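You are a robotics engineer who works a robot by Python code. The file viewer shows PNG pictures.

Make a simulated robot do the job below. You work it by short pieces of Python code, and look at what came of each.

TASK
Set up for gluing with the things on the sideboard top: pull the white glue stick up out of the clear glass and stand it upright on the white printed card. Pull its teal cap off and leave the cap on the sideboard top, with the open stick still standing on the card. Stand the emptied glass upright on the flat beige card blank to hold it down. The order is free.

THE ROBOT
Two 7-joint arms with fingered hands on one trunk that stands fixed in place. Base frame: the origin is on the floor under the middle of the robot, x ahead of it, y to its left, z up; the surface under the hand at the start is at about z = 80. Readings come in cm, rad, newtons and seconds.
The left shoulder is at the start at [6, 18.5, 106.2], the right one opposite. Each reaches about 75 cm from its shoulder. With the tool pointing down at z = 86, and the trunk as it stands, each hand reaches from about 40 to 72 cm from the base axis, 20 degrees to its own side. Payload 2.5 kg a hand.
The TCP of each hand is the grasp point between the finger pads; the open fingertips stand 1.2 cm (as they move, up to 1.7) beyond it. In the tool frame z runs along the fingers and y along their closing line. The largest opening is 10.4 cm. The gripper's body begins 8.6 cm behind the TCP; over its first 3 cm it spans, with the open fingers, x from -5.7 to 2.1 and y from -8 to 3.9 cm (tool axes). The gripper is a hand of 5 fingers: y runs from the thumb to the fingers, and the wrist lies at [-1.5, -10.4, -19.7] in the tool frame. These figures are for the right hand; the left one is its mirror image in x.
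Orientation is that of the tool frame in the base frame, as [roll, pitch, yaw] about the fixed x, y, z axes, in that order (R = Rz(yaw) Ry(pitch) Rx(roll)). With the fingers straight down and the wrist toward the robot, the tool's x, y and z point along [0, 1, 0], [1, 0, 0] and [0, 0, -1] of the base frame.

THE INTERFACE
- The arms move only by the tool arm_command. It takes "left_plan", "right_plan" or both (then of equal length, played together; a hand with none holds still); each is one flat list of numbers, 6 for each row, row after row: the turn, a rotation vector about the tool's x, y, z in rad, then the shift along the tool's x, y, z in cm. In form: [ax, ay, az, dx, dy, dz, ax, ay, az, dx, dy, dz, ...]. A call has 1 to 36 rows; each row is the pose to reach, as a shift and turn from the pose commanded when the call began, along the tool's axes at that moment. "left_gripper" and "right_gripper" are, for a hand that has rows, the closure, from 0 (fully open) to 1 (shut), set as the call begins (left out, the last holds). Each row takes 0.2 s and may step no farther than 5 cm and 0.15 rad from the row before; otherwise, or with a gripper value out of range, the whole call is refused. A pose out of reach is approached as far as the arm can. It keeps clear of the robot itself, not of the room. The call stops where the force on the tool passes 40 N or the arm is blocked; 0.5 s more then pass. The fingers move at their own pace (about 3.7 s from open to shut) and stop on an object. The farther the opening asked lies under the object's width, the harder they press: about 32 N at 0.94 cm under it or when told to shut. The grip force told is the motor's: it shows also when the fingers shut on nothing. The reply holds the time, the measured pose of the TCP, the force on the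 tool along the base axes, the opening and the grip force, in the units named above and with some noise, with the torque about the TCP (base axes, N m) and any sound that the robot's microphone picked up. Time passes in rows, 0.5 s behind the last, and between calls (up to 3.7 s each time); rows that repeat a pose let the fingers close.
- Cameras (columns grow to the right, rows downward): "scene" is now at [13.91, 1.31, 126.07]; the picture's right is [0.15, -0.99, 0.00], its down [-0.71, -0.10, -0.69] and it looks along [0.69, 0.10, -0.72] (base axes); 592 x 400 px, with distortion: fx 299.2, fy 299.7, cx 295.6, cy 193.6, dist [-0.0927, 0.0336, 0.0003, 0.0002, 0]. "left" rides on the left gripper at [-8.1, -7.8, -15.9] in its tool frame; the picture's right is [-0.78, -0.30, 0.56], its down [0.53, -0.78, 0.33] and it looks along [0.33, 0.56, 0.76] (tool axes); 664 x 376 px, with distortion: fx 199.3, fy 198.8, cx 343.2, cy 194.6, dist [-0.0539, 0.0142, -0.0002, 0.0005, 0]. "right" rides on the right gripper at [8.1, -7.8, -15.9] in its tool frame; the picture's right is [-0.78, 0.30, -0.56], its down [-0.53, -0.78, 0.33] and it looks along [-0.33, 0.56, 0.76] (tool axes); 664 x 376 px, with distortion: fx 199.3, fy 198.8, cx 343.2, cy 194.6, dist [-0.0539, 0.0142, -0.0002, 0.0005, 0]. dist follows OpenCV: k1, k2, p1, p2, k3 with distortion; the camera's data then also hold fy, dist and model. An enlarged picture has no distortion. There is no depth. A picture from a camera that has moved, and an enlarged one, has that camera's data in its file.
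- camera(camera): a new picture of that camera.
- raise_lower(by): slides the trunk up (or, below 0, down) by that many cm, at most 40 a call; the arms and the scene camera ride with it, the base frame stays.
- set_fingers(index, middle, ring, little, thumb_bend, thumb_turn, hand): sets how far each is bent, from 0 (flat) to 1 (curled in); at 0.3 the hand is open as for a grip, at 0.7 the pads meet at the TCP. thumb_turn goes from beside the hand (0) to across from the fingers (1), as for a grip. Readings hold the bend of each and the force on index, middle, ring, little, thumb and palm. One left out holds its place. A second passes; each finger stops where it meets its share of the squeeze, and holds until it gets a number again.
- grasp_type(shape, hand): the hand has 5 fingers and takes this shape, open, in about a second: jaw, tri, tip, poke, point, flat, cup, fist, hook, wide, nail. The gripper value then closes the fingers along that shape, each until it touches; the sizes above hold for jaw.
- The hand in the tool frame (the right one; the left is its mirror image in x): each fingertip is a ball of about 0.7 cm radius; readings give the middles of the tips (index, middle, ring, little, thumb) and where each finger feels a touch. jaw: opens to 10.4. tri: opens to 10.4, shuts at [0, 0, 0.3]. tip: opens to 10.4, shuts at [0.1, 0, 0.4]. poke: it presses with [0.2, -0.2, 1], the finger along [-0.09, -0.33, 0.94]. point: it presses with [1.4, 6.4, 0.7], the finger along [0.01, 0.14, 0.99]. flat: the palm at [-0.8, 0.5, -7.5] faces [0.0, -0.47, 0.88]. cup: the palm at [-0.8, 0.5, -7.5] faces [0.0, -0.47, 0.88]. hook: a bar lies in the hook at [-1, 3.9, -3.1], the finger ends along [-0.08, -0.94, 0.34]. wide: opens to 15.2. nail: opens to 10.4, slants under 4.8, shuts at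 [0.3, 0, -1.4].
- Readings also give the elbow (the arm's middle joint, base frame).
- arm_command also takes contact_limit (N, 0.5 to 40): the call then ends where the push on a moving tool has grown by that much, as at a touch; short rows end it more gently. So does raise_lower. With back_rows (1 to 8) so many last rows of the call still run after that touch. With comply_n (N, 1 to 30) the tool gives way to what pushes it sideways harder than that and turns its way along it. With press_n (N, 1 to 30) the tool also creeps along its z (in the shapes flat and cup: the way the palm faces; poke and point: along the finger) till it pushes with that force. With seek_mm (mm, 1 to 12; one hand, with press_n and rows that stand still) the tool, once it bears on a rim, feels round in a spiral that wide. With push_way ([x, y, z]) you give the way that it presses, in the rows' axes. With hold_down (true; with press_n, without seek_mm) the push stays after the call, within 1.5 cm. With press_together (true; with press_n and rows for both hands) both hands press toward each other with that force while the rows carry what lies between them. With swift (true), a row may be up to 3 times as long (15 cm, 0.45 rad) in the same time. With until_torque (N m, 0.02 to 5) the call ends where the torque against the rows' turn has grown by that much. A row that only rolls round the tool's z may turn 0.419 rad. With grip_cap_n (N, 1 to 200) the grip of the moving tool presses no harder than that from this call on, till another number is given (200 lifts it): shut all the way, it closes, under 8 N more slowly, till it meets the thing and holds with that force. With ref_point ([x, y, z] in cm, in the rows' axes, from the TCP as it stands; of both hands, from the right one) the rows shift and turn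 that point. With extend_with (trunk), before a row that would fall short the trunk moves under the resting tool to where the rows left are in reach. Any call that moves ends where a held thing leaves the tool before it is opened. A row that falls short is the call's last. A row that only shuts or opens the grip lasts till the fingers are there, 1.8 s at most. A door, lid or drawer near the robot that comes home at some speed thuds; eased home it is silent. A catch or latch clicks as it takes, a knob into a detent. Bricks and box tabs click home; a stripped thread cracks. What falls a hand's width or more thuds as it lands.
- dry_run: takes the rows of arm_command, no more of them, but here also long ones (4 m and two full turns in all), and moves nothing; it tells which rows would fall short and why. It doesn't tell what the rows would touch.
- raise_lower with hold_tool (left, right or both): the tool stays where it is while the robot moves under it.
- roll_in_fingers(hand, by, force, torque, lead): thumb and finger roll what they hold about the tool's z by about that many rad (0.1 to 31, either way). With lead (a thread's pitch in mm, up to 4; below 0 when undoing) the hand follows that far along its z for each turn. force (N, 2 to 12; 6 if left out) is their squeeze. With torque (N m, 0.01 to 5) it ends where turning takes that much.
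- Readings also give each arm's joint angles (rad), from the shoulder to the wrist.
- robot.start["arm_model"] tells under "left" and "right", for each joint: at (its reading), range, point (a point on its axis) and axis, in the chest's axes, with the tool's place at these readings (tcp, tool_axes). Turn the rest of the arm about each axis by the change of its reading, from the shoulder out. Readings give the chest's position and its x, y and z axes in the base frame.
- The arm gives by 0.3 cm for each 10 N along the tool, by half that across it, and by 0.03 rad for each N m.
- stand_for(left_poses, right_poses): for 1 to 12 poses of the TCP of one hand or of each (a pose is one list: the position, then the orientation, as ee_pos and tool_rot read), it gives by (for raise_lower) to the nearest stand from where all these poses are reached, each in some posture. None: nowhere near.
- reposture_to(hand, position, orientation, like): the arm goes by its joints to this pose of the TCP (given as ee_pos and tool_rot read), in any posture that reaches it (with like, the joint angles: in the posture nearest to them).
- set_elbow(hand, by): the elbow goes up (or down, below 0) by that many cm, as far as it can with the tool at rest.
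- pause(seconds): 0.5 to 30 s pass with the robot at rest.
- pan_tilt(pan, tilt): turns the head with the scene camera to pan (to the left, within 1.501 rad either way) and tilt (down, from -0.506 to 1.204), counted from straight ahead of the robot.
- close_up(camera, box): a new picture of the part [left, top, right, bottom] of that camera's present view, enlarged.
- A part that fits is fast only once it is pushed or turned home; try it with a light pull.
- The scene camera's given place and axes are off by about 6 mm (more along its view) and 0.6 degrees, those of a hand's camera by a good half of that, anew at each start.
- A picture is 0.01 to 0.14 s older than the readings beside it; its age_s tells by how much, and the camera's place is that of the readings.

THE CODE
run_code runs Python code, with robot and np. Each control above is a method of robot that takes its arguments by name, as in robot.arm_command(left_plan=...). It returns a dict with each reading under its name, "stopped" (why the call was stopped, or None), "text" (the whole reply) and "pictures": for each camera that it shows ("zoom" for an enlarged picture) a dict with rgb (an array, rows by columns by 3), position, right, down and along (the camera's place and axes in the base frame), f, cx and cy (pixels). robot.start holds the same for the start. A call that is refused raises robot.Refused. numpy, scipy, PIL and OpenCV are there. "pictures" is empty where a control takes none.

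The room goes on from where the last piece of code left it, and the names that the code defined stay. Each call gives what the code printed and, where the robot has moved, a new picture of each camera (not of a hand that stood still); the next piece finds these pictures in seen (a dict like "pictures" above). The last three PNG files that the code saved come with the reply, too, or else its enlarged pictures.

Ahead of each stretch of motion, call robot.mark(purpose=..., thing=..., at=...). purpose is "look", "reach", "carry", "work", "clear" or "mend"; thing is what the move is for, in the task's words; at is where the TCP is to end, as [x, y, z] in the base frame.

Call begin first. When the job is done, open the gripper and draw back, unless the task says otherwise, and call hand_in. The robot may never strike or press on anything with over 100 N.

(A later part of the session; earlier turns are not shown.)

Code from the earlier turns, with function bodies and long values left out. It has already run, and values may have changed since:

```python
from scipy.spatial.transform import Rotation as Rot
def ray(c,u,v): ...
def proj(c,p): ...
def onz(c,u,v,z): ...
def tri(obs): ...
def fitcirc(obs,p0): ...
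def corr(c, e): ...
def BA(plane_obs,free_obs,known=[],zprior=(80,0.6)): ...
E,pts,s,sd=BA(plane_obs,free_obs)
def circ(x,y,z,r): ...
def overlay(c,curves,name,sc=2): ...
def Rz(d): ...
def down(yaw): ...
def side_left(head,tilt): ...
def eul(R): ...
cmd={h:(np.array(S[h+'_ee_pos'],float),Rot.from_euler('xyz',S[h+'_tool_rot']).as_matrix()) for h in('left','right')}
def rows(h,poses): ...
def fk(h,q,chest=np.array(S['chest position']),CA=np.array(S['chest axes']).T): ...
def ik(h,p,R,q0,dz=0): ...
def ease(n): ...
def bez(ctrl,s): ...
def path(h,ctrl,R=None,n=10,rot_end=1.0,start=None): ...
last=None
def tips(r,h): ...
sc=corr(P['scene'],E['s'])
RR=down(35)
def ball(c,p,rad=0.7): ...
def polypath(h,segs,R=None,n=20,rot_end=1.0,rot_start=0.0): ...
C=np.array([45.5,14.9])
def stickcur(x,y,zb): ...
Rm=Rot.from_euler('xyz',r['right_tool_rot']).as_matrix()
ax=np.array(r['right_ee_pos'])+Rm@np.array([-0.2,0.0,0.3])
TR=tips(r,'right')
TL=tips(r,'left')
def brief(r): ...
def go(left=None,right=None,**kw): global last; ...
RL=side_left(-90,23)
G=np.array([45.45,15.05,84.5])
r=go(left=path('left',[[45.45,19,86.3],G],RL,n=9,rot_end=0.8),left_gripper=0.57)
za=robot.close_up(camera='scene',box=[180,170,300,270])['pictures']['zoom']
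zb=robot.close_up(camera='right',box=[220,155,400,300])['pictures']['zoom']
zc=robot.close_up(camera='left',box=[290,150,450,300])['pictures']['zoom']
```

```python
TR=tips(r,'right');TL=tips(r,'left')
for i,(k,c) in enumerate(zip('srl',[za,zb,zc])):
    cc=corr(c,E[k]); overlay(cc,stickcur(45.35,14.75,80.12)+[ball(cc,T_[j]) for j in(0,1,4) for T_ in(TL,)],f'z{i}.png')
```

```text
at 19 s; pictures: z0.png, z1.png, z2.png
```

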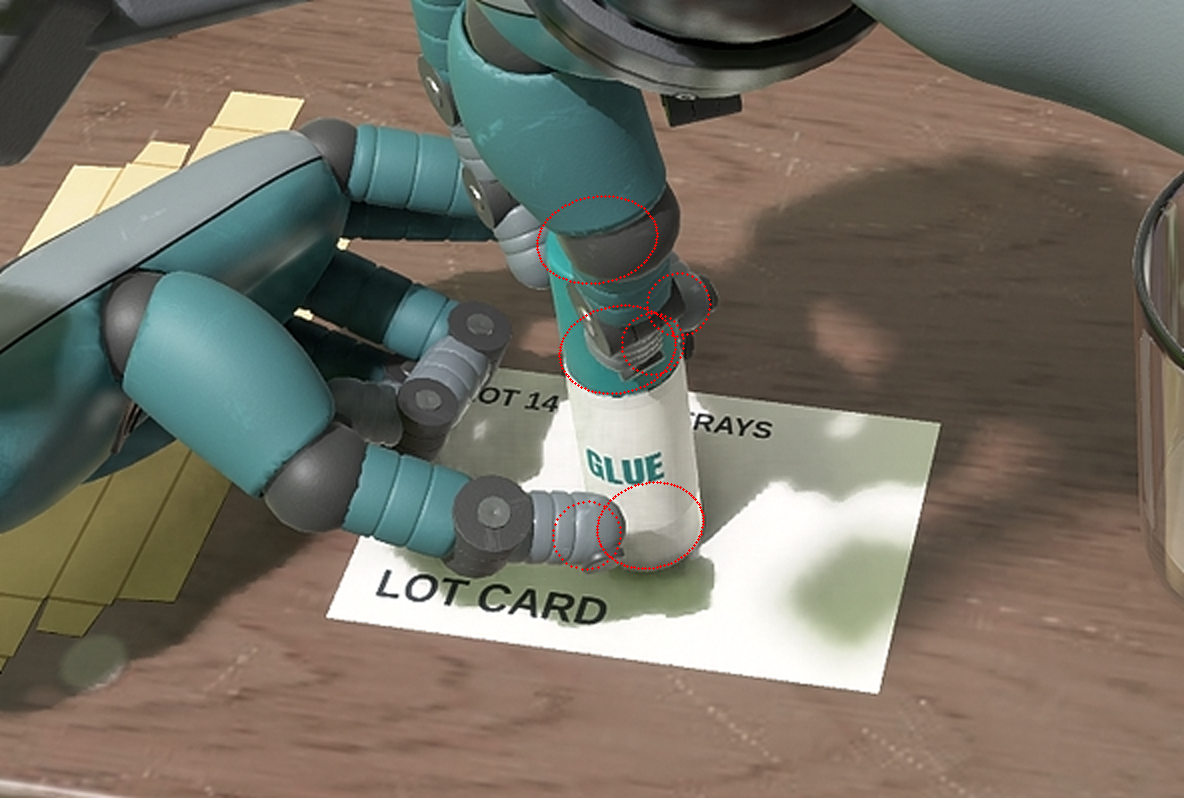

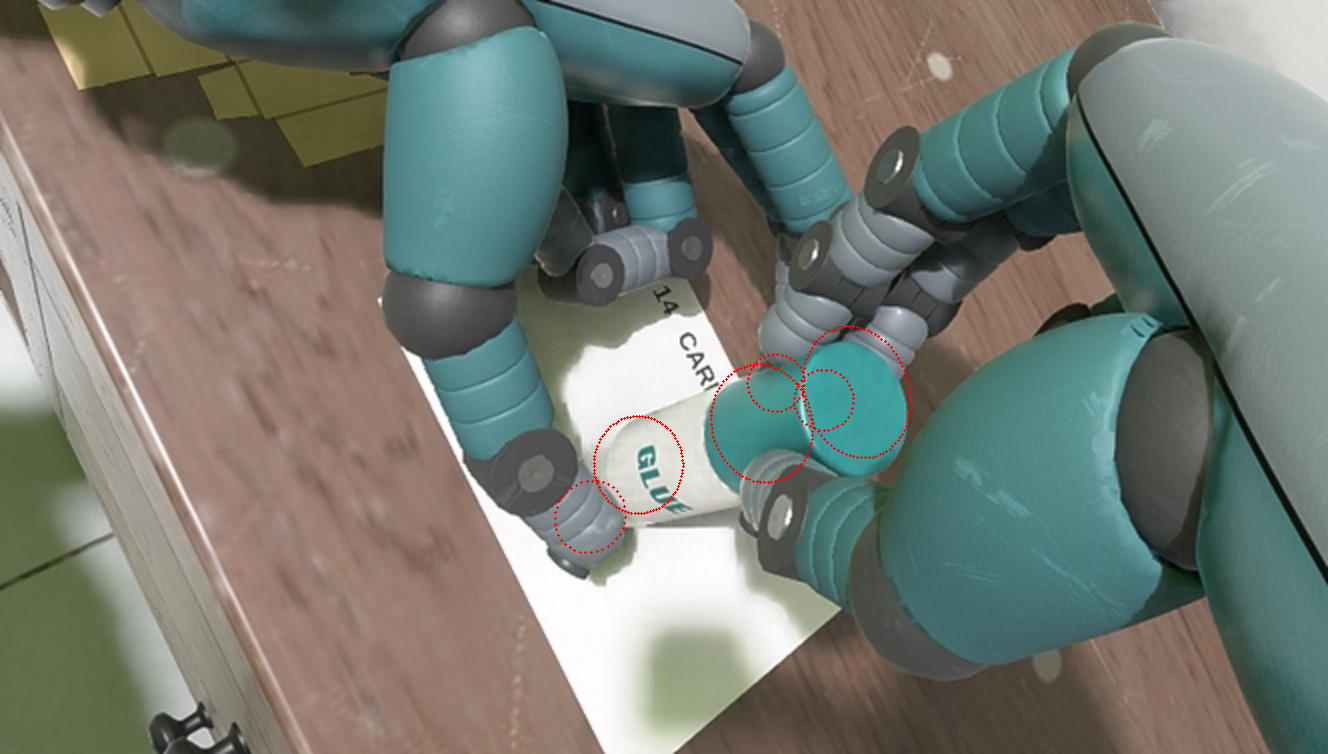

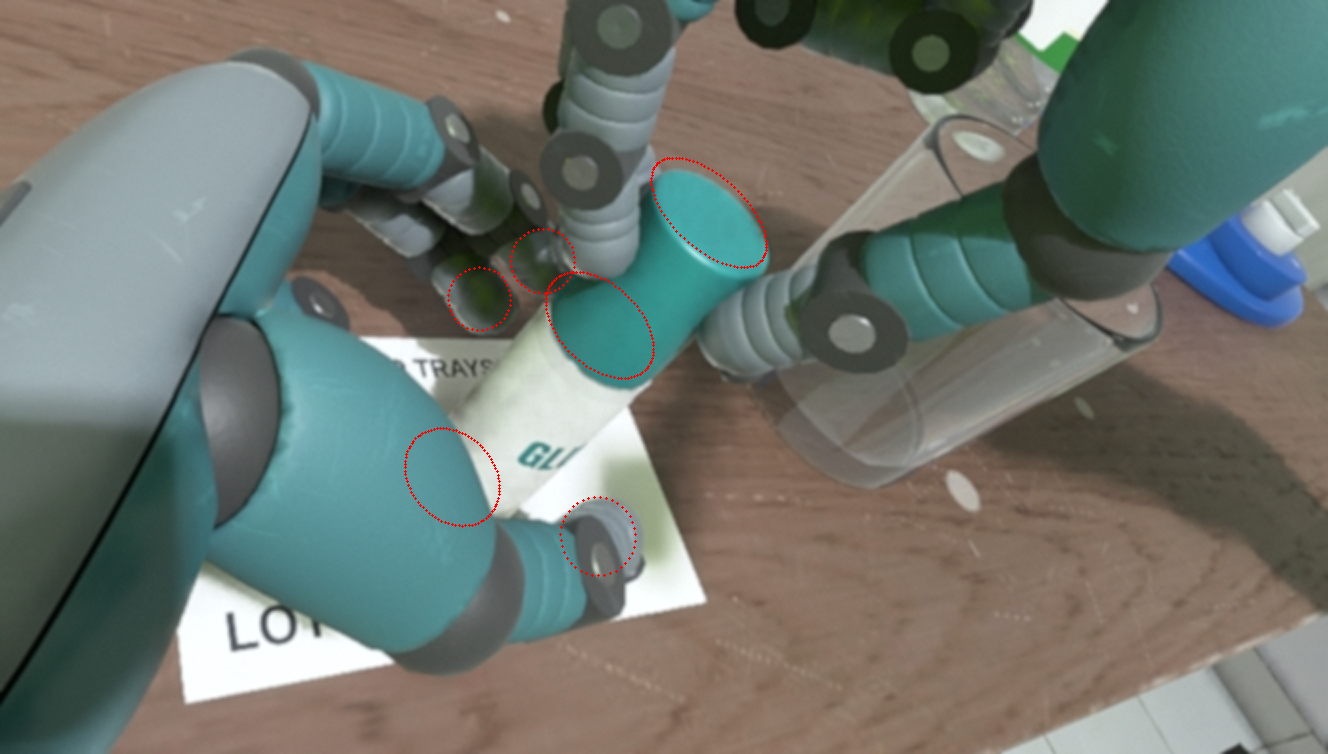

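```python
G2=G+[0.2,0.05,0]
r=go(left=[(G2,RL)]*2,left_gripper=1.0,grip_cap_n=20)
if r['left_gripper_force']<12: r=go(left=[(G2,RL)]*4)
za=robot.close_up(camera='scene',box=[180,170,300,270])['pictures']['zoom']
zc=robot.close_up(camera='left',box=[290,150,450,300])['pictures']['zoom']
```

```text
stopped: None
time_s: 19.5
left_ee_pos: [45.43, 15.14, 84.52]
left_tool_rot: [-3.126, 1.167, 1.579]
left_force: [0.5, -0.4, 0.0]
left_wrist_torque: [-0.02, 0.0, -0.01]
left_width: 2.95
left_gripper_force: 0.1
left_finger forces: [0.5, 0.0, 0.1, 0.0, 0.0, 0.0]
left_fingertips: [[-0.87, 1.86, 0.43], [0.83, 2.15, 0.39], [2.55, -0.79, -5.51], [3.73, -0.79, -6.24], [-0.06, -2.17, 0.28]]
left_touch: [[-0.85, 1.35, 0.33], -, -, -, -]
left_joint angles: [0.197, 1.056, -0.391, 1.794, 2.051, -0.574, 0.218]
left_elbow: [10.53, 41.7, 92.73]
right_ee_pos: [45.32, 14.89, 88.95]
right_tool_rot: [3.139, 0.002, 2.184]
right_force: [-0.6, 0.1, -0.6]
right_wrist_torque: [0.0, 0.02, 0.0]
right_width: 1.69
right_gripper_force: 19.8
right_finger forces: [7.3, 12.9, 0.0, 0.0, 18.6, 0.0]
right_fingertips: [[0.77, 1.28, 0.28], [-1.01, 1.53, 0.33], [-2.46, -0.32, -6.61], [-3.75, -0.54, -7.15], [0.05, -1.76, 0.29]]
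right_touch: [[0.47, 0.86, 0.33], [-0.74, 1.09, 0.33], -, -, [-0.1, -1.27, 0.22]]
right_joint angles: [1.367, 0.002, -1.244, 1.529, 0.867, -1.431, 0.801]
right_elbow: [32.58, -16.72, 101.85]
trunk travel left (down, up): [-61.8, 23.2]
stopped: None
time_s: 20.8
left_ee_pos: [45.44, 15.15, 84.55]
left_tool_rot: [-3.13, 1.167, 1.575]
left_force: [-0.2, -0.2, 1.1]
left_mean force: [0.56, 0.41, 0.25]
left_wrist_torque: [-0.02, -0.08, -0.01]
left_width: 1.88
left_gripper_force: 20.0
left_finger forces: [9.0, 8.8, 0.0, 0.0, 18.0, 0.0]
left_fingertips: [[-0.81, 1.66, 0.4], [0.87, 1.54, 0.42], [2.51, -0.72, -6.27], [3.59, -0.8, -6.8], [0.02, -1.69, 0.34]]
left_touch: [[-0.8, 1.14, 0.4], [0.93, 1.11, 0.4], -, -, [0.01, -1.23, 0.28]]
left_joint angles: [0.197, 1.056, -0.391, 1.794, 2.051, -0.574, 0.216]
left_elbow: [10.53, 41.7, 92.73]
right_ee_pos: [45.33, 14.87, 88.95]
right_tool_rot: [3.139, 0.001, 2.184]
right_force: [-0.1, 0.0, -0.4]
right_mean force: [-0.5, -0.1, -0.29]
right_wrist_torque: [0.01, 0.08, 0.0]
right_width: 1.69
right_gripper_force: 19.6
right_finger forces: [7.3, 13.2, 0.0, 0.1, 18.7, 0.0]
right_fingertips: [[0.77, 1.28, 0.28], [-1.01, 1.53, 0.33], [-2.46, -0.32, -6.61], [-3.75, -0.54, -7.15], [0.05, -1.76, 0.29]]
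right_touch: [[0.45, 0.9, 0.32], [-0.84, 1.08, 0.31], -, -, [-0.15, -1.24, 0.24]]
right_joint angles: [1.367, 0.002, -1.243, 1.529, 0.869, -1.431, 0.801]
right_elbow: [32.58, -16.72, 101.85]
trunk travel left (down, up): [-61.8, 23.2]
at 21 s; pictures: scene, left, 048_zoom.png, 049_zoom.png
```

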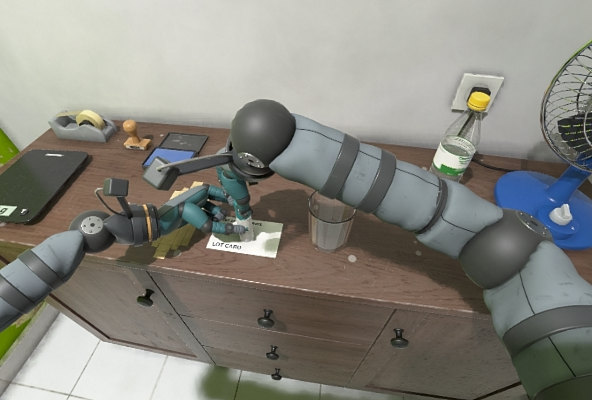

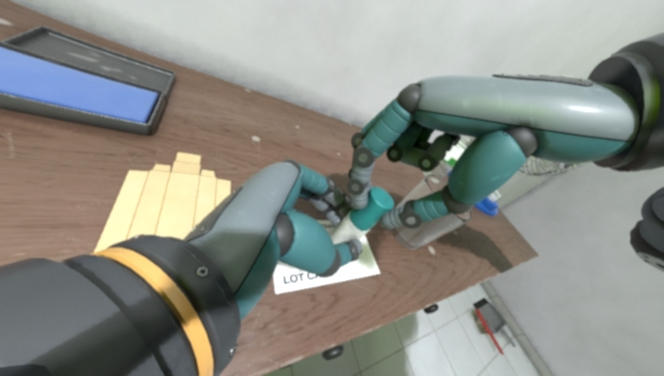

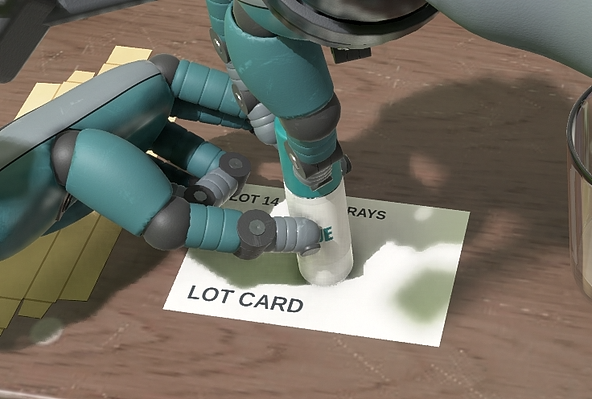

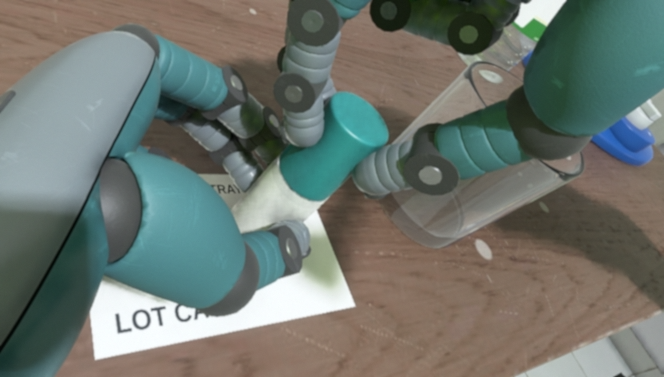

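```python
p0,Rc=cmd['right']
robot.mark(purpose='work',thing='teal cap',at=[float(v) for v in p0+[0,0,4.6]])
r=go(right=[(p0+[0,0,d],Rc) for d in (0.15,0.35,0.6,0.85,1.1,1.4,1.75,2.2,2.8,3.5,4.2,4.6)],contact_limit=25)
za=robot.close_up(camera='scene',box=[180,160,300,270])['pictures']['zoom']
zb=robot.close_up(camera='right',box=[220,155,400,300])['pictures']['zoom']
zc=robot.close_up(camera='left',box=[290,130,470,300])['pictures']['zoom']
```

```text
stopped: None
time_s: 23.7
left_ee_pos: [45.41, 15.05, 84.42]
left_tool_rot: [-3.134, 1.164, 1.572]
left_force: [-0.2, -0.4, 0.0]
left_wrist_torque: [0.01, 0.03, 0.01]
left_width: 1.79
left_gripper_force: 19.5
left_finger forces: [9.0, 9.7, 0.0, 0.0, 19.0, 0.0]
left_fingertips: [[-0.97, 1.58, 0.32], [0.81, 1.66, 0.39], [2.5, -0.37, -6.47], [3.71, -0.61, -7.07], [0.02, -1.69, 0.34]]
left_touch: [[-0.84, 1.22, 0.34], [0.75, 1.03, 0.36], -, -, [0.0, -1.32, 0.34]]
left_joint angles: [0.197, 1.056, -0.393, 1.796, 2.047, -0.569, 0.218]
left_elbow: [10.75, 41.45, 92.94]
right_ee_pos: [45.34, 14.76, 93.64]
right_tool_rot: [3.139, 0.002, 2.184]
right_force: [-0.2, 0.1, -0.7]
right_wrist_torque: [0.01, -0.02, 0.03]
right_width: 1.61
right_gripper_force: 19.9
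right_finger forces: [7.9, 13.9, 0.1, 0.0, 17.8, 0.1]
right_fingertips: [[0.87, 1.13, 0.26], [-0.91, 1.61, 0.41], [-2.46, -0.32, -6.61], [-3.75, -0.54, -7.15], [0.0, -1.67, 0.33]]
right_touch: [[0.64, 0.89, 0.25], [-0.57, 1.23, 0.33], -, -, [-0.04, -1.23, 0.36]]
right_joint angles: [1.456, -0.026, -1.168, 1.496, 0.939, -1.508, 0.77]
right_elbow: [33.06, -15.9, 104.32]
trunk travel left (down, up): [-61.8, 23.2]
heard: pop
at 24 s; pictures: scene, right, 052_zoom.png, 053_zoom.png, 054_zoom.png
```

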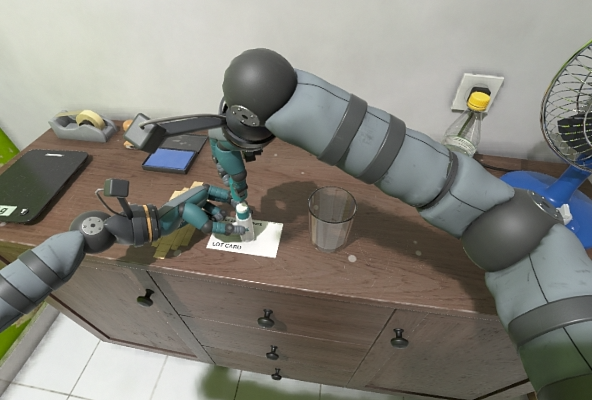

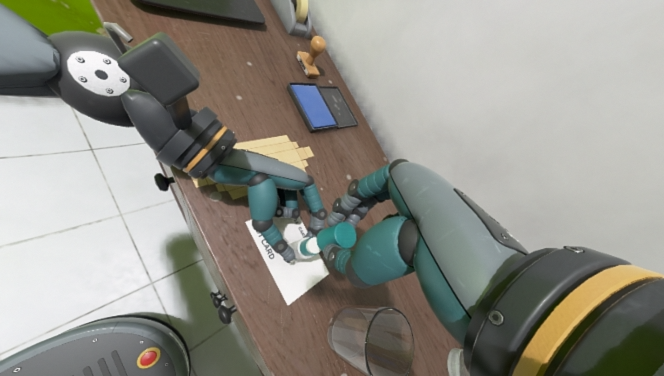

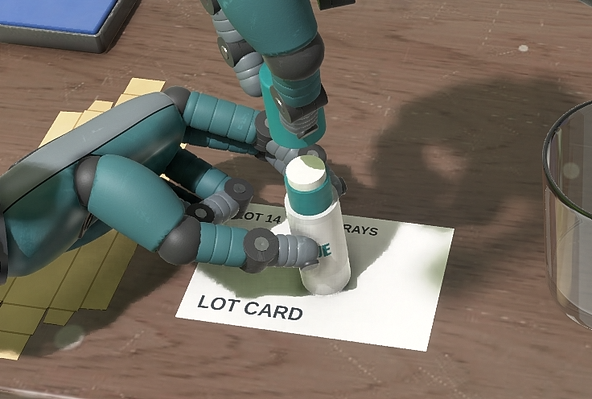

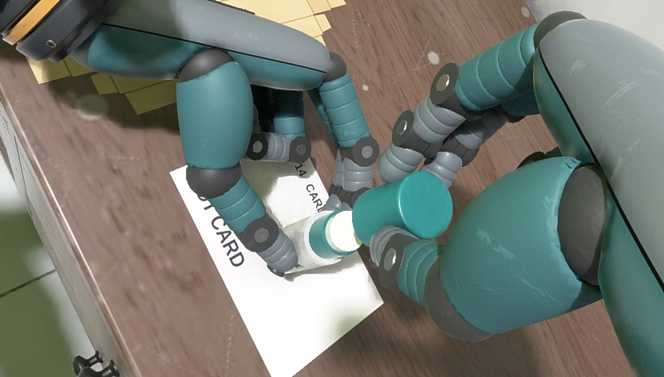

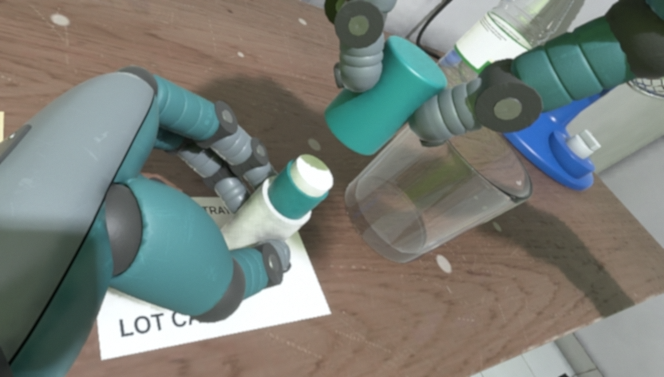

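```python
TR=tips(r,'right');TL=tips(r,'left')
cv_=[circ(45.35,14.75,80.12,1.22),circ(45.35,14.75,86.4,1.22),circ(45.35,14.75,88.9,0.9),circ(45.4,14.65,91.15,1.2),circ(45.4,14.65,94.6,1.2)]
for i,(k,c) in enumerate(zip('sl',[za,zc])):
    cc=corr(c,E[k]); overlay(cc,cv_+[ball(cc,T_[j]) for j in(0,1,4) for T_ in(TL,)],f'z{i}.png')
```

```text
at 24 s; pictures: z0.png, z1.png
```

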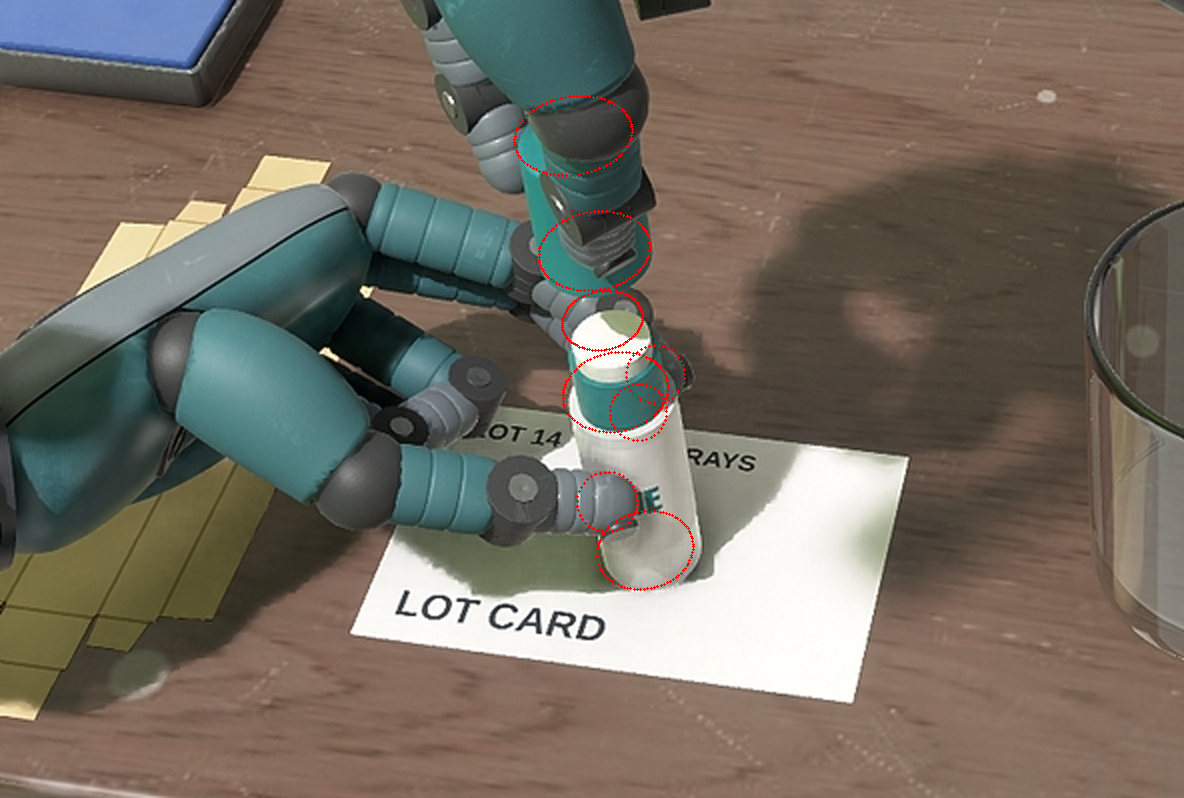

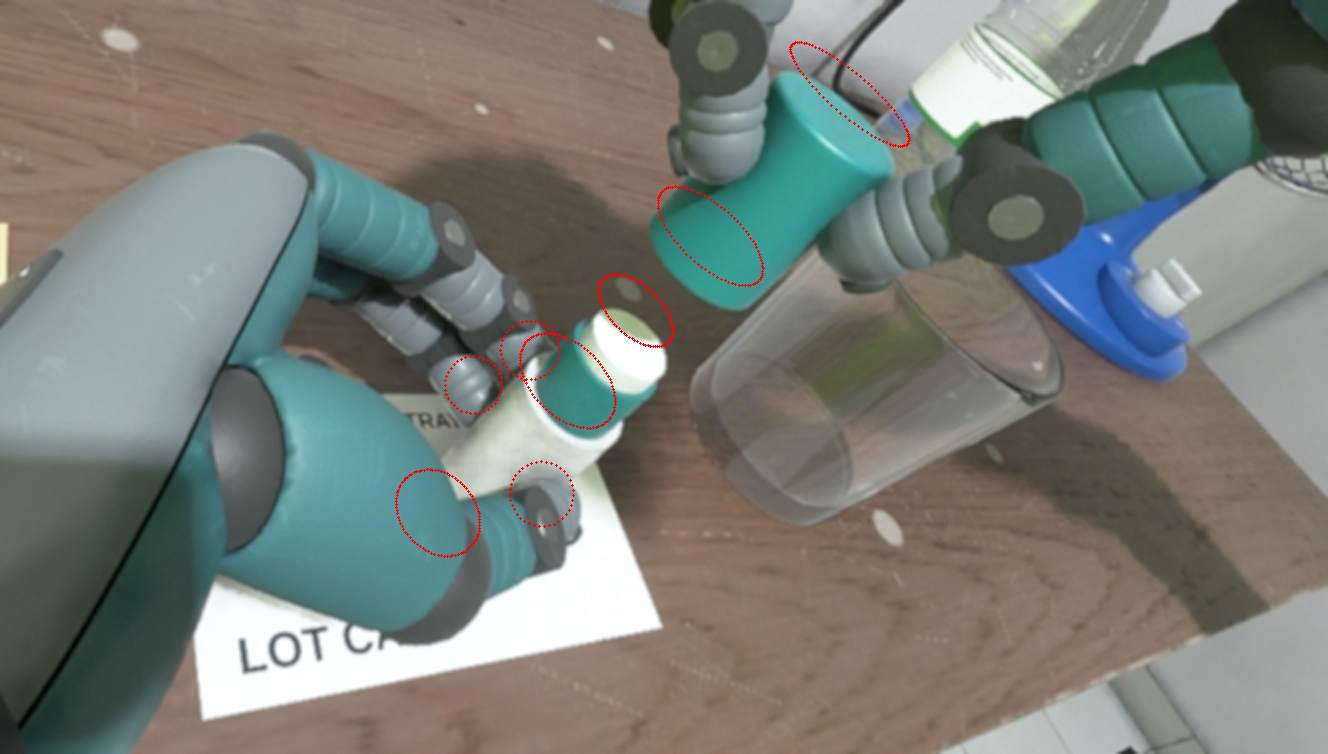

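```python
print('fan base',onz(sc,553,205,81)); o,d=ray(sc,541,115); print([o+d*(x-o[0])/d[0] for x in(45,50,55,60)])
K=np.array([47.0,-12.5]); RR2=down(25)
robot.mark(purpose='carry',thing='teal cap',at=[47.0,-12.5,82.8])
pr=polypath('right',[[[45.5,12,96],[46,7,96.3],[46.3,1,96.3]],[[46.8,-8,96.3],[*K,93],[*K,83.7]]],RR2,n=16)
print(robot.dry_run(right_plan=rows('right',pr))['text'])
r=go(right=pr)
if not r['stopped']:
    r=go(right=[(np.array([*K,z]),RR2) for z in (83.45,83.2,83.05,82.9,82.75,82.6,82.45,82.3,82.15,82.0)],contact_limit=2.5)
za=robot.close_up(camera='scene',box=[350,180,470,290])['pictures']['zoom']
zb=robot.close_up(camera='right',box=[260,175,400,300])['pictures']['zoom']
```

```text
fan base [ 61.84 -46.28  81.  ]
[array([ 45.  , -20.32, 109.35]), array([ 50.  , -23.9 , 106.77]), array([ 55.  , -27.49, 104.19]), array([ 60.  , -31.07, 101.61])]
every row is in reach
right fingertips at the last pose, as now bent (base frame): [[47.7, -11.2, 83.4], [48.7, -12.6, 83.4], [47.7, -15.0, 90.3], [48.0, -16.1, 90.8], [45.4, -13.2, 83.4]]
stopped: None
time_s: 27.4
left_ee_pos: [45.36, 14.98, 84.44]
left_tool_rot: [-3.134, 1.162, 1.572]
left_force: [-0.8, 0.3, 1.1]
left_wrist_torque: [-0.04, 0.02, 0.0]
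left_width: 1.79
left_gripper_force: 20.4
left_finger forces: [8.9, 10.0, 0.1, 0.0, 18.7, 0.0]
left_fingertips: [[-0.97, 1.58, 0.32], [0.81, 1.66, 0.39], [2.5, -0.37, -6.47], [3.71, -0.61, -7.07], [0.02, -1.69, 0.34]]
left_touch: [[-0.89, 1.27, 0.3], [0.81, 1.24, 0.5], -, -, [0.02, -1.24, 0.31]]
left_joint angles: [0.195, 1.052, -0.389, 1.791, 2.051, -0.572, 0.213]
left_elbow: [10.29, 41.47, 93.15]
right_ee_pos: [46.82, -12.43, 83.76]
right_tool_rot: [-3.133, -0.004, 2.011]
right_force: [-1.4, 0.2, 0.8]
right_wrist_torque: [0.0, -0.01, 0.02]
right_width: 1.69
right_gripper_force: 20.1
right_finger forces: [8.8, 15.5, 0.0, 0.0, 19.6, 0.1]
right_fingertips: [[0.77, 1.24, 0.28], [-0.84, 1.55, 0.31], [-2.46, -0.32, -6.61], [-3.75, -0.54, -7.15], [0.11, -1.67, 0.18]]
right_touch: [[0.47, 0.87, 0.3], [-0.7, 1.14, 0.24], -, -, [0.03, -1.24, 0.23]]
right_joint angles: [1.028, 0.866, -0.998, 1.986, 0.981, -1.278, 0.553]
right_elbow: [22.59, -37.78, 97.74]
trunk travel left (down, up): [-61.8, 23.2]
stopped: stopped in row 8 (right hand): the force on the tool changed by as much as was asked; the commanded pose now lies on the row's line, as far along as the tool got
time_s: 29.4
left_ee_pos: [45.36, 14.98, 84.43]
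left_tool_rot: [-3.134, 1.162, 1.572]
left_force: [0.7, -0.3, -0.2]
left_wrist_torque: [0.04, 0.04, -0.01]
left_width: 1.82
left_gripper_force: 19.9
left_finger forces: [9.3, 9.9, 0.0, 0.1, 19.1, 0.1]
left_fingertips: [[-0.97, 1.58, 0.32], [0.84, 1.62, 0.35], [2.5, -0.37, -6.47], [3.71, -0.61, -7.07], [-0.1, -1.71, 0.23]]
left_touch: [[-0.97, 1.22, 0.31], [0.81, 1.22, 0.5], -, -, [-0.03, -1.32, 0.3]]
left_joint angles: [0.195, 1.052, -0.391, 1.791, 2.051, -0.572, 0.213]
left_elbow: [10.29, 41.47, 93.15]
right_ee_pos: [46.99, -12.5, 82.7]
right_tool_rot: [-3.135, -0.004, 2.011]
right_force: [0.3, -0.1, 0.5]
right_wrist_torque: [0.01, 0.01, 0.04]
right_width: 1.67
right_gripper_force: 20.3
right_finger forces: [6.6, 15.2, 0.0, 0.0, 19.2, 0.0]
right_fingertips: [[0.87, 1.28, 0.31], [-0.84, 1.55, 0.31], [-2.46, -0.32, -6.61], [-3.75, -0.54, -7.15], [-0.07, -1.63, 0.23]]
right_touch: [[0.62, 0.79, 0.31], [-0.65, 1.16, 0.35], -, -, [-0.1, -1.22, 0.26]]
right_joint angles: [1.002, 0.867, -1.005, 1.979, 0.958, -1.251, 0.55]
right_elbow: [22.46, -38.09, 97.34]
trunk travel left (down, up): [-61.8, 23.2]
stopped in row 8 (right hand): the force on the tool changed by as much as was asked; the commanded pose now lies on the row's line, as far along as the tool got
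at 29 s; pictures: scene, right, 059_zoom.png, 060_zoom.png
```

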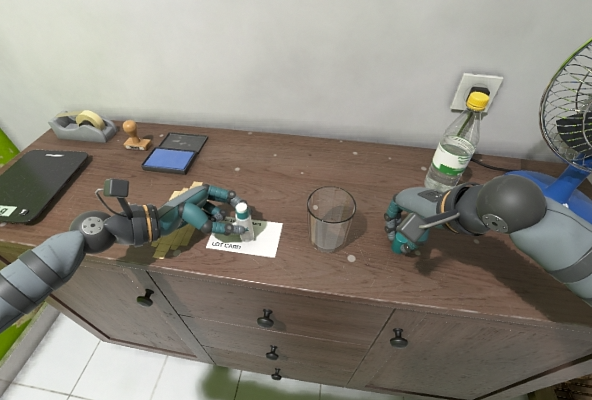

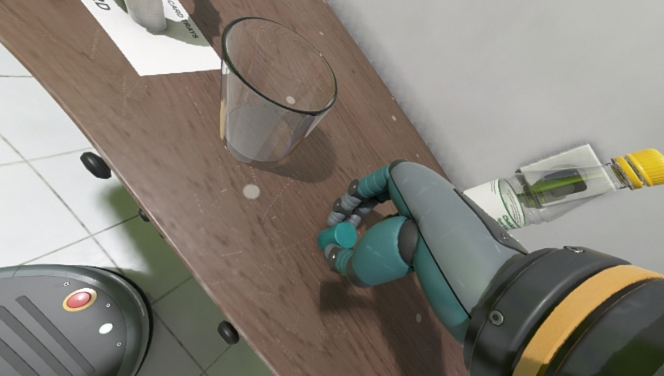

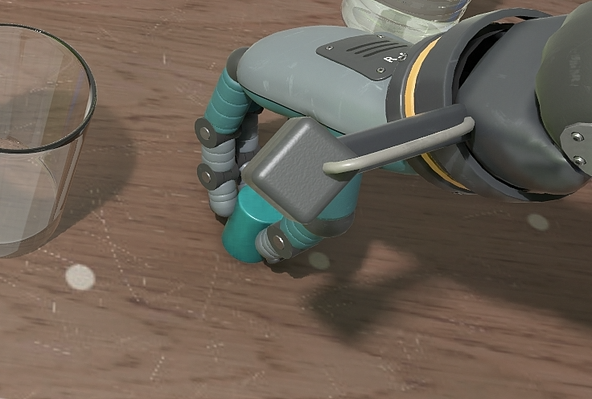

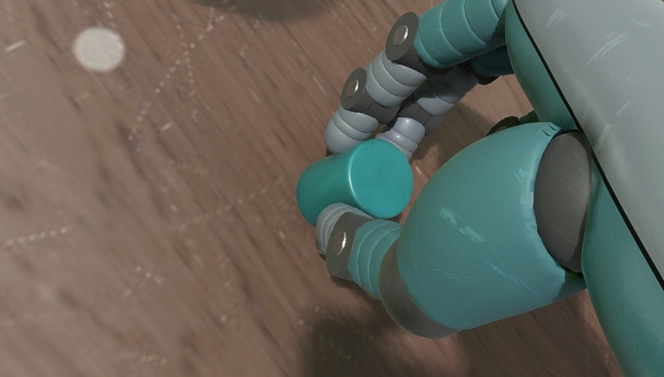

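```python
GL=np.array([47.45,0.05]); RG=down(-20)
robot.mark(purpose='clear',thing='teal cap and white glue stick',at=[47.0,-12.5,82.7])
r=go(left=[cmd['left']]*4,right=[cmd['right']]*4,left_gripper=0.5,right_gripper=0.5)
if r['left_width']>3.6 and r['right_width']>3.4:
    pl0=cmd['left'][0]; pr0=cmd['right'][0]
    pl=polypath('left',[[pl0+[0,2.2,1.6]],[pl0+[0,5.5,4.2],[46,20.5,96.5],[46.5,13,97]],[[47,6,97.4],[*GL,98],[*GL,92.5]]],RG,n=22,rot_start=0.1,rot_end=0.95)
    pr=polypath('right',[[pr0+[0,0,4]],[pr0+[0,0,11],[43,-23,96]]],down(15),n=13); pr+=[pr[-1]]*9
    st=[np.linalg.norm(Rot.from_matrix(a[1].T@b[1]).as_rotvec()) for a,b in zip(pl[:-1],pl[1:])];print(max(st))
    d=robot.dry_run(left_plan=rows('left',pl),right_plan=rows('right',pr))['text'];print(d)
    if 'every row is in reach' in d and max(st)<0.15:
        robot.mark(purpose='reach',thing='clear glass',at=[47.45,0.05,87.5])
        r=go(left=pl,right=pr,left_gripper=0.0,right_gripper=0.0)
za=robot.close_up(camera='scene',box=[200,130,430,280])['pictures']['zoom']
zc=robot.close_up(camera='left',box=[270,150,470,330])['pictures']['zoom']
```

```text
stopped: None
time_s: 31.6
left_ee_pos: [45.35, 14.98, 84.44]
left_tool_rot: [-3.134, 1.162, 1.572]
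left_force: [0.4, -0.4, 0.1]
left_mean force: [0.07, -0.18, -0.03]
left_wrist_torque: [-0.04, -0.01, 0.01]
left_width: 5.13
left_gripper_force: 0.1
left_finger forces: [0.1, 0.0, 0.0, 0.1, 0.0, 0.0]
left_fingertips: [[-0.89, 3.36, 0.44], [0.78, 3.31, 0.42], [2.51, -0.67, -5.48], [3.7, -0.79, -6.2], [-0.07, -3.41, 0.31]]
left_joint angles: [0.195, 1.052, -0.389, 1.791, 2.051, -0.572, 0.213]
left_elbow: [10.29, 41.47, 93.15]
right_ee_pos: [46.98, -12.5, 82.66]
right_tool_rot: [-3.133, -0.004, 2.011]
right_force: [0.6, 0.0, -0.1]
right_mean force: [0.18, 0.12, 0.58]
right_wrist_torque: [-0.02, 0.01, -0.01]
right_width: 5.2
right_gripper_force: 0.0
right_finger forces: [0.0, 0.1, 0.0, 0.0, 0.0, 0.1]
right_fingertips: [[0.93, 3.25, 0.37], [-0.84, 3.33, 0.37], [-2.48, -0.68, -5.4], [-3.74, -0.78, -6.23], [0.04, -3.39, 0.29]]
right_joint angles: [1.002, 0.867, -1.005, 1.979, 0.956, -1.25, 0.55]
right_elbow: [22.29, -37.95, 97.18]
trunk travel left (down, up): [-61.8, 23.2]
0.09715227541280322
every row is in reach
left fingertips at the last pose, as now bent (base frame): [[50.0, -2.1, 91.9], [50.6, -0.5, 91.9], [47.4, 2.4, 97.8], [47.7, 3.6, 98.5], [44.0, 1.1, 92.0]]
right fingertips at the last pose, as now bent (base frame): [[45.8, -21.3, 95.6], [46.3, -23.0, 95.6], [42.8, -25.6, 101.5], [43.0, -26.8, 102.2], [39.6, -23.9, 95.6]]
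stopped: None
time_s: 37.1
left_ee_pos: [47.14, 0.05, 92.22]
left_tool_rot: [-3.137, -0.006, 1.216]
left_force: [-0.6, -0.5, 0.4]
left_wrist_torque: [0.0, -0.03, -0.03]
left_width: 10.3
left_gripper_force: 0.1
left_finger forces: [0.0, 0.0, 0.1, 0.0, 0.0, 0.0]
left_fingertips: [[-0.89, 5.79, 0.24], [0.85, 5.92, 0.36], [2.51, -0.67, -5.48], [3.7, -0.79, -6.2], [0.0, -6.05, 0.17]]
left_joint angles: [1.381, 0.417, -1.126, 1.85, 0.955, -1.597, 0.904]
left_elbow: [30.88, 27.83, 102.41]
right_ee_pos: [42.88, -22.94, 96.06]
right_tool_rot: [3.137, -0.003, 1.825]
right_force: [-0.3, -0.1, 0.1]
right_wrist_torque: [0.02, 0.0, 0.01]
right_width: 9.75
right_gripper_force: 0.0
right_finger forces: [0.0, 0.0, 0.0, 0.1, 0.0, 0.1]
right_fingertips: [[0.91, 5.9, 0.32], [-0.93, 5.87, 0.44], [-2.48, -0.68, -5.4], [-3.74, -0.78, -6.23], [-0.01, -5.89, 0.13]]
right_joint angles: [1.183, 1.19, -0.719, 2.103, 1.337, -1.513, 0.546]
right_elbow: [17.13, -43.05, 103.21]
trunk travel left (down, up): [-61.8, 23.2]
at 37 s; pictures: scene, right, left, 065_zoom.png, 066_zoom.png
```

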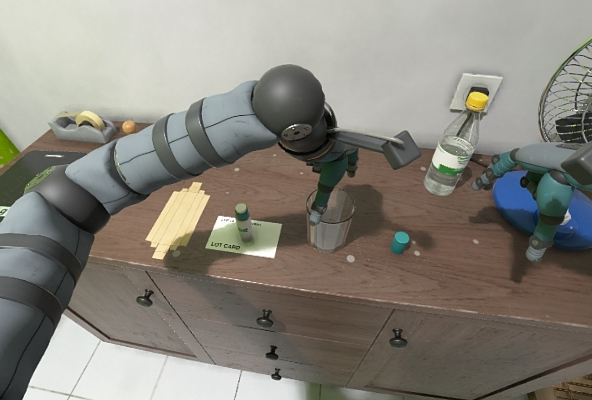

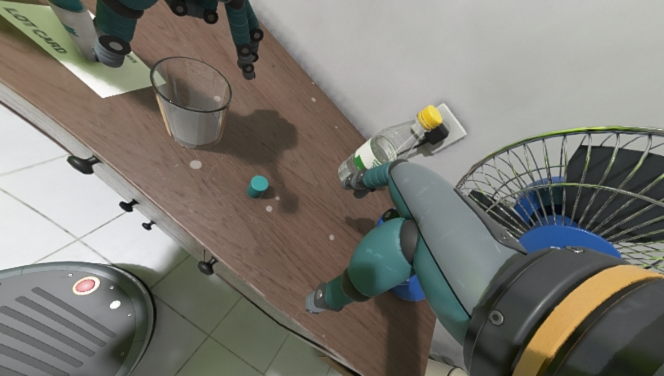

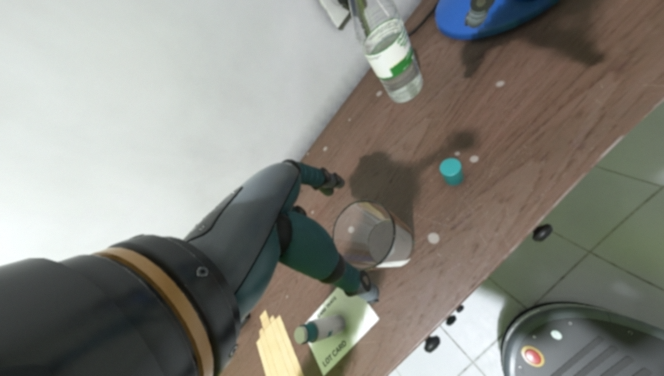

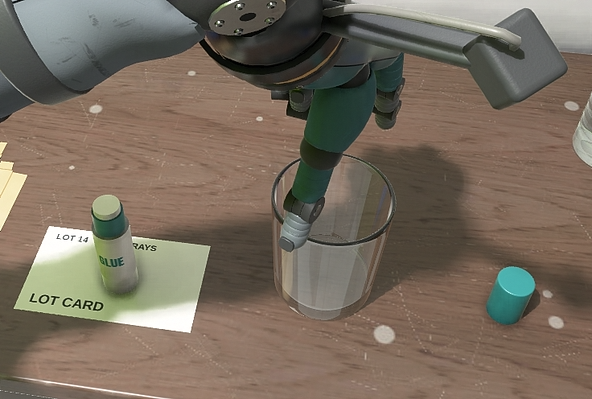

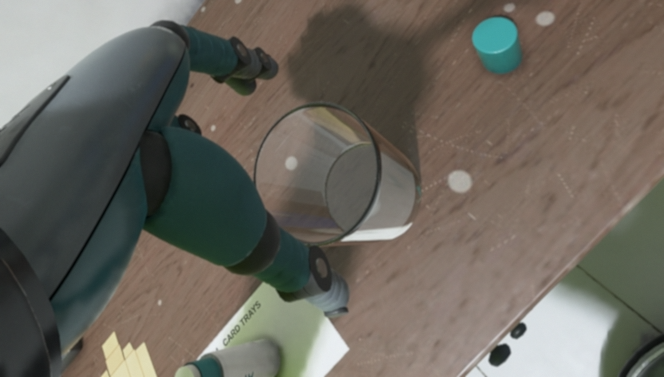

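```python
r=go(left=path('left',[[47.5,0.0,87.6]],RG,n=6),left_gripper=0.06)
if not r['stopped'] and np.linalg.norm(r['left_force'])<4:
    r=go(left=[cmd['left']]*7,left_gripper=1.0,grip_cap_n=16)
za=robot.close_up(camera='scene',box=[270,150,400,270])['pictures']['zoom']
zb=robot.close_up(camera='right',box=[90,10,290,170])['pictures']['zoom']
zc=robot.close_up(camera='left',box=[270,150,470,330])['pictures']['zoom']
```

```text
stopped: None
time_s: 40.6
left_ee_pos: [47.29, -0.01, 87.39]
left_tool_rot: [-3.136, -0.004, 1.217]
left_force: [0.2, 0.6, 1.0]
left_wrist_torque: [0.01, -0.01, 0.04]
left_width: 9.62
left_gripper_force: 0.2
left_finger forces: [0.0, 0.1, 0.0, 0.1, 0.0, 0.0]
left_fingertips: [[-0.88, 5.61, 0.45], [0.78, 5.52, 0.42], [2.47, -0.71, -5.62], [3.7, -0.79, -6.2], [0.01, -5.63, 0.24]]
left_joint angles: [1.272, 0.438, -1.185, 1.868, 0.846, -1.511, 0.922]
left_elbow: [30.44, 27.99, 99.77]
right_ee_pos: [43.01, -22.98, 95.95]
right_tool_rot: [3.137, -0.003, 1.827]
right_force: [-0.5, -0.2, 0.3]
right_wrist_torque: [-0.01, -0.02, 0.03]
right_width: 9.75
right_gripper_force: 0.1
right_finger forces: [0.0, 0.1, 0.1, 0.0, 0.1, 0.1]
right_fingertips: [[0.91, 5.9, 0.32], [-0.93, 5.87, 0.44], [-2.48, -0.68, -5.4], [-3.74, -0.78, -6.23], [-0.01, -5.89, 0.13]]
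right_joint angles: [1.182, 1.187, -0.721, 2.1, 1.333, -1.511, 0.545]
right_elbow: [17.02, -43.08, 103.48]
trunk travel left (down, up): [-61.8, 23.2]
stopped: None
time_s: 43.4
left_ee_pos: [47.29, -0.02, 87.38]
left_tool_rot: [-3.134, -0.005, 1.218]
left_force: [-0.7, 0.5, 0.8]
left_mean force: [0.17, 0.23, -0.12]
left_wrist_torque: [0.0, 0.04, 0.02]
left_width: 6.97
left_gripper_force: 15.0
left_finger forces: [7.7, 7.3, 0.0, 0.0, 14.9, 0.0]
left_fingertips: [[-0.92, 4.43, 0.38], [0.91, 4.48, 0.38], [2.43, -0.53, -6.56], [3.74, -0.59, -7.03], [-0.02, -4.06, 0.36]]
left_touch: [[-0.78, 3.89, 0.34], [0.71, 4.07, 0.48], -, -, [-0.01, -3.56, 0.27]]
left_joint angles: [1.274, 0.436, -1.187, 1.868, 0.848, -1.513, 0.922]
left_elbow: [30.37, 28.04, 99.73]
right_ee_pos: [43.01, -22.99, 95.95]
right_tool_rot: [3.137, -0.003, 1.825]
right_force: [0.0, -0.5, -1.2]
right_mean force: [-0.05, -0.03, 0.11]
right_wrist_torque: [-0.02, -0.02, 0.0]
right_width: 9.75
right_gripper_force: 0.2
right_finger forces: [0.1, 0.1, 0.0, 0.1, 0.0, 0.0]
right_fingertips: [[0.91, 5.9, 0.32], [-0.93, 5.87, 0.44], [-2.48, -0.68, -5.4], [-3.74, -0.78, -6.23], [-0.01, -5.89, 0.13]]
right_joint angles: [1.182, 1.189, -0.721, 2.1, 1.335, -1.511, 0.545]
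right_elbow: [16.86, -43.09, 103.62]
trunk travel left (down, up): [-61.8, 23.2]
at 44 s; pictures: scene, left, 070_zoom.png, 071_zoom.png, 072_zoom.png
```

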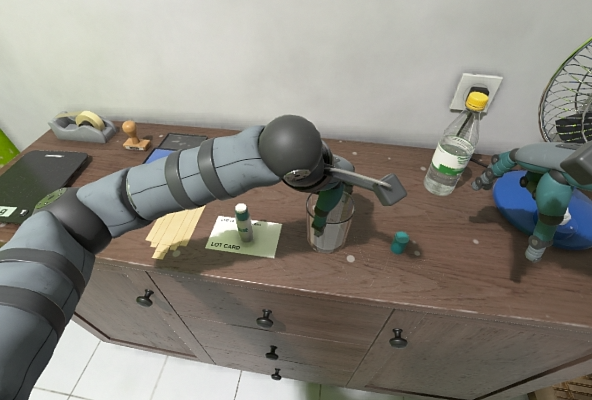

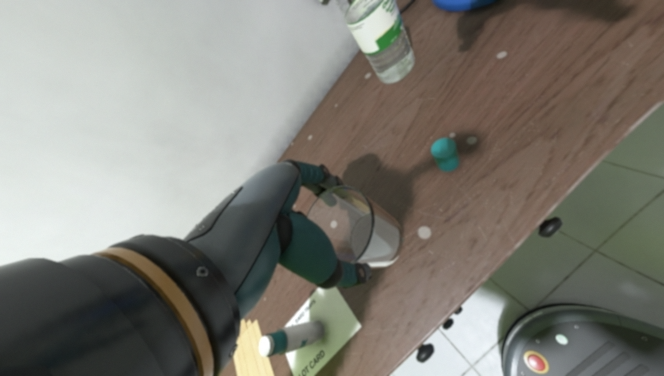

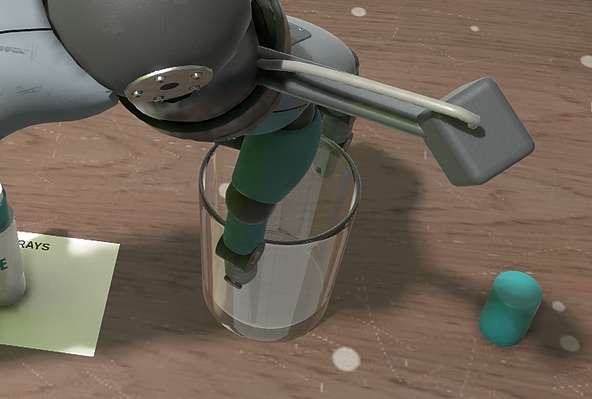

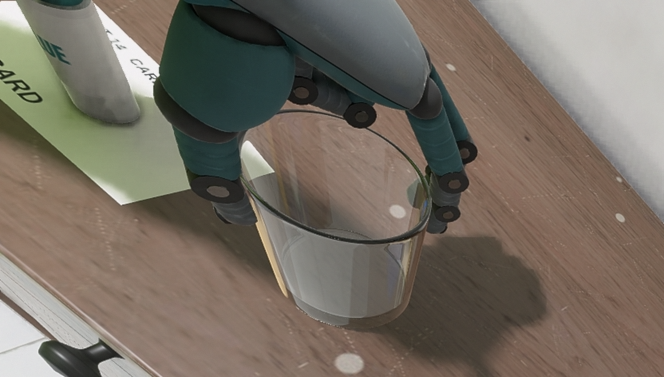

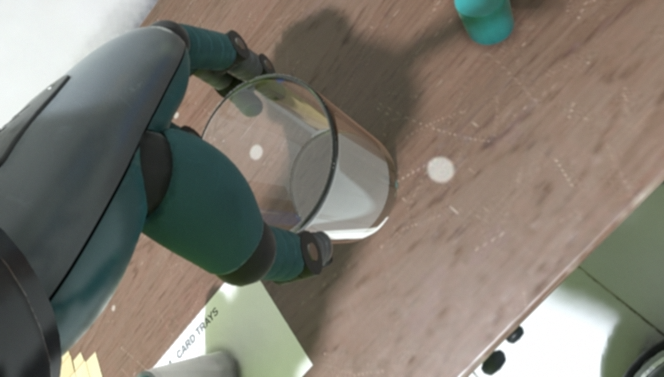

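```python
B=np.array([47.65,28.8]); RB=down(-8)
robot.mark(purpose='carry',thing='clear glass',at=[47.65,28.8,87.5])
pl=polypath('left',[[[47.5,0,90.5]],[[47.5,0,97],[49,4,99.8],[49.5,11,99.8]],[[49.5,18,99.8]],[[49,25,99.8],[*B,97],[*B,91]],[[*B,88.9]]],RB,n=22)
d=robot.dry_run(left_plan=rows('left',pl))['text'];print(d)
if 'every row is in reach' in d:
    r=go(left=pl)
    za=robot.close_up(camera='scene',box=[110,150,290,280])['pictures']['zoom']
    zc=robot.close_up(camera='left',box=[290,150,490,330])['pictures']['zoom']
    Rm=Rot.from_euler('xyz',r['left_tool_rot']).as_matrix();g=np.array(r['left_ee_pos'])+Rm@[0,0.25,0];print(g)
    for i,(k,c) in enumerate(zip('sl',[za,zc])):
        overlay(corr(c,E[k]),[circ(g[0],g[1],g[2]+1.8,3.9),circ(g[0],g[1],g[2]-7.3,3.4),circ(g[0],g[1],80.15,3.4)],f'z{i}.png')
```

```text
every row is in reach
left fingertips at the last pose, as now bent (base frame): [[51.7, 27.1, 88.5], [52.1, 28.9, 88.5], [47.4, 31.2, 95.5], [47.5, 32.4, 95.9], [43.5, 29.3, 88.6]]
stopped: None
time_s: 49.3
left_ee_pos: [47.46, 28.59, 88.81]
left_tool_rot: [-3.137, -0.008, 1.425]
left_force: [0.6, 0.9, -2.7]
left_wrist_torque: [0.01, -0.03, 0.0]
left_width: 7.16
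left_gripper_force: 15.5
left_finger forces: [8.9, 7.2, 0.0, 0.0, 15.7, 0.1]
left_fingertips: [[-0.84, 4.38, 0.38], [0.91, 4.48, 0.38], [2.46, -0.44, -6.59], [3.74, -0.59, -7.03], [-0.02, -4.06, 0.36]]
left_touch: [[-0.75, 3.87, 0.45], [0.81, 4.02, 0.4], -, -, [-0.07, -3.56, 0.31]]
left_joint angles: [1.059, 1.244, -0.867, 1.906, 1.204, -1.246, 0.457]
left_elbow: [15.25, 43.49, 102.28]
right_ee_pos: [42.9, -22.87, 96.02]
right_tool_rot: [3.137, -0.003, 1.827]
right_force: [-0.4, -0.2, 0.3]
right_wrist_torque: [0.01, -0.01, -0.02]
right_width: 9.75
right_gripper_force: 0.1
right_finger forces: [0.0, 0.0, 0.1, 0.0, 0.0, 0.0]
right_fingertips: [[0.91, 5.9, 0.32], [-0.93, 5.87, 0.44], [-2.48, -0.68, -5.4], [-3.74, -0.78, -6.23], [-0.01, -5.89, 0.13]]
right_joint angles: [1.183, 1.187, -0.719, 2.096, 1.335, -1.513, 0.545]
right_elbow: [16.94, -43.26, 103.58]
trunk travel left (down, up): [-61.8, 23.2]
[47.71 28.55 88.81]
at 49 s; pictures: scene, left, z0.png, z1.png
```

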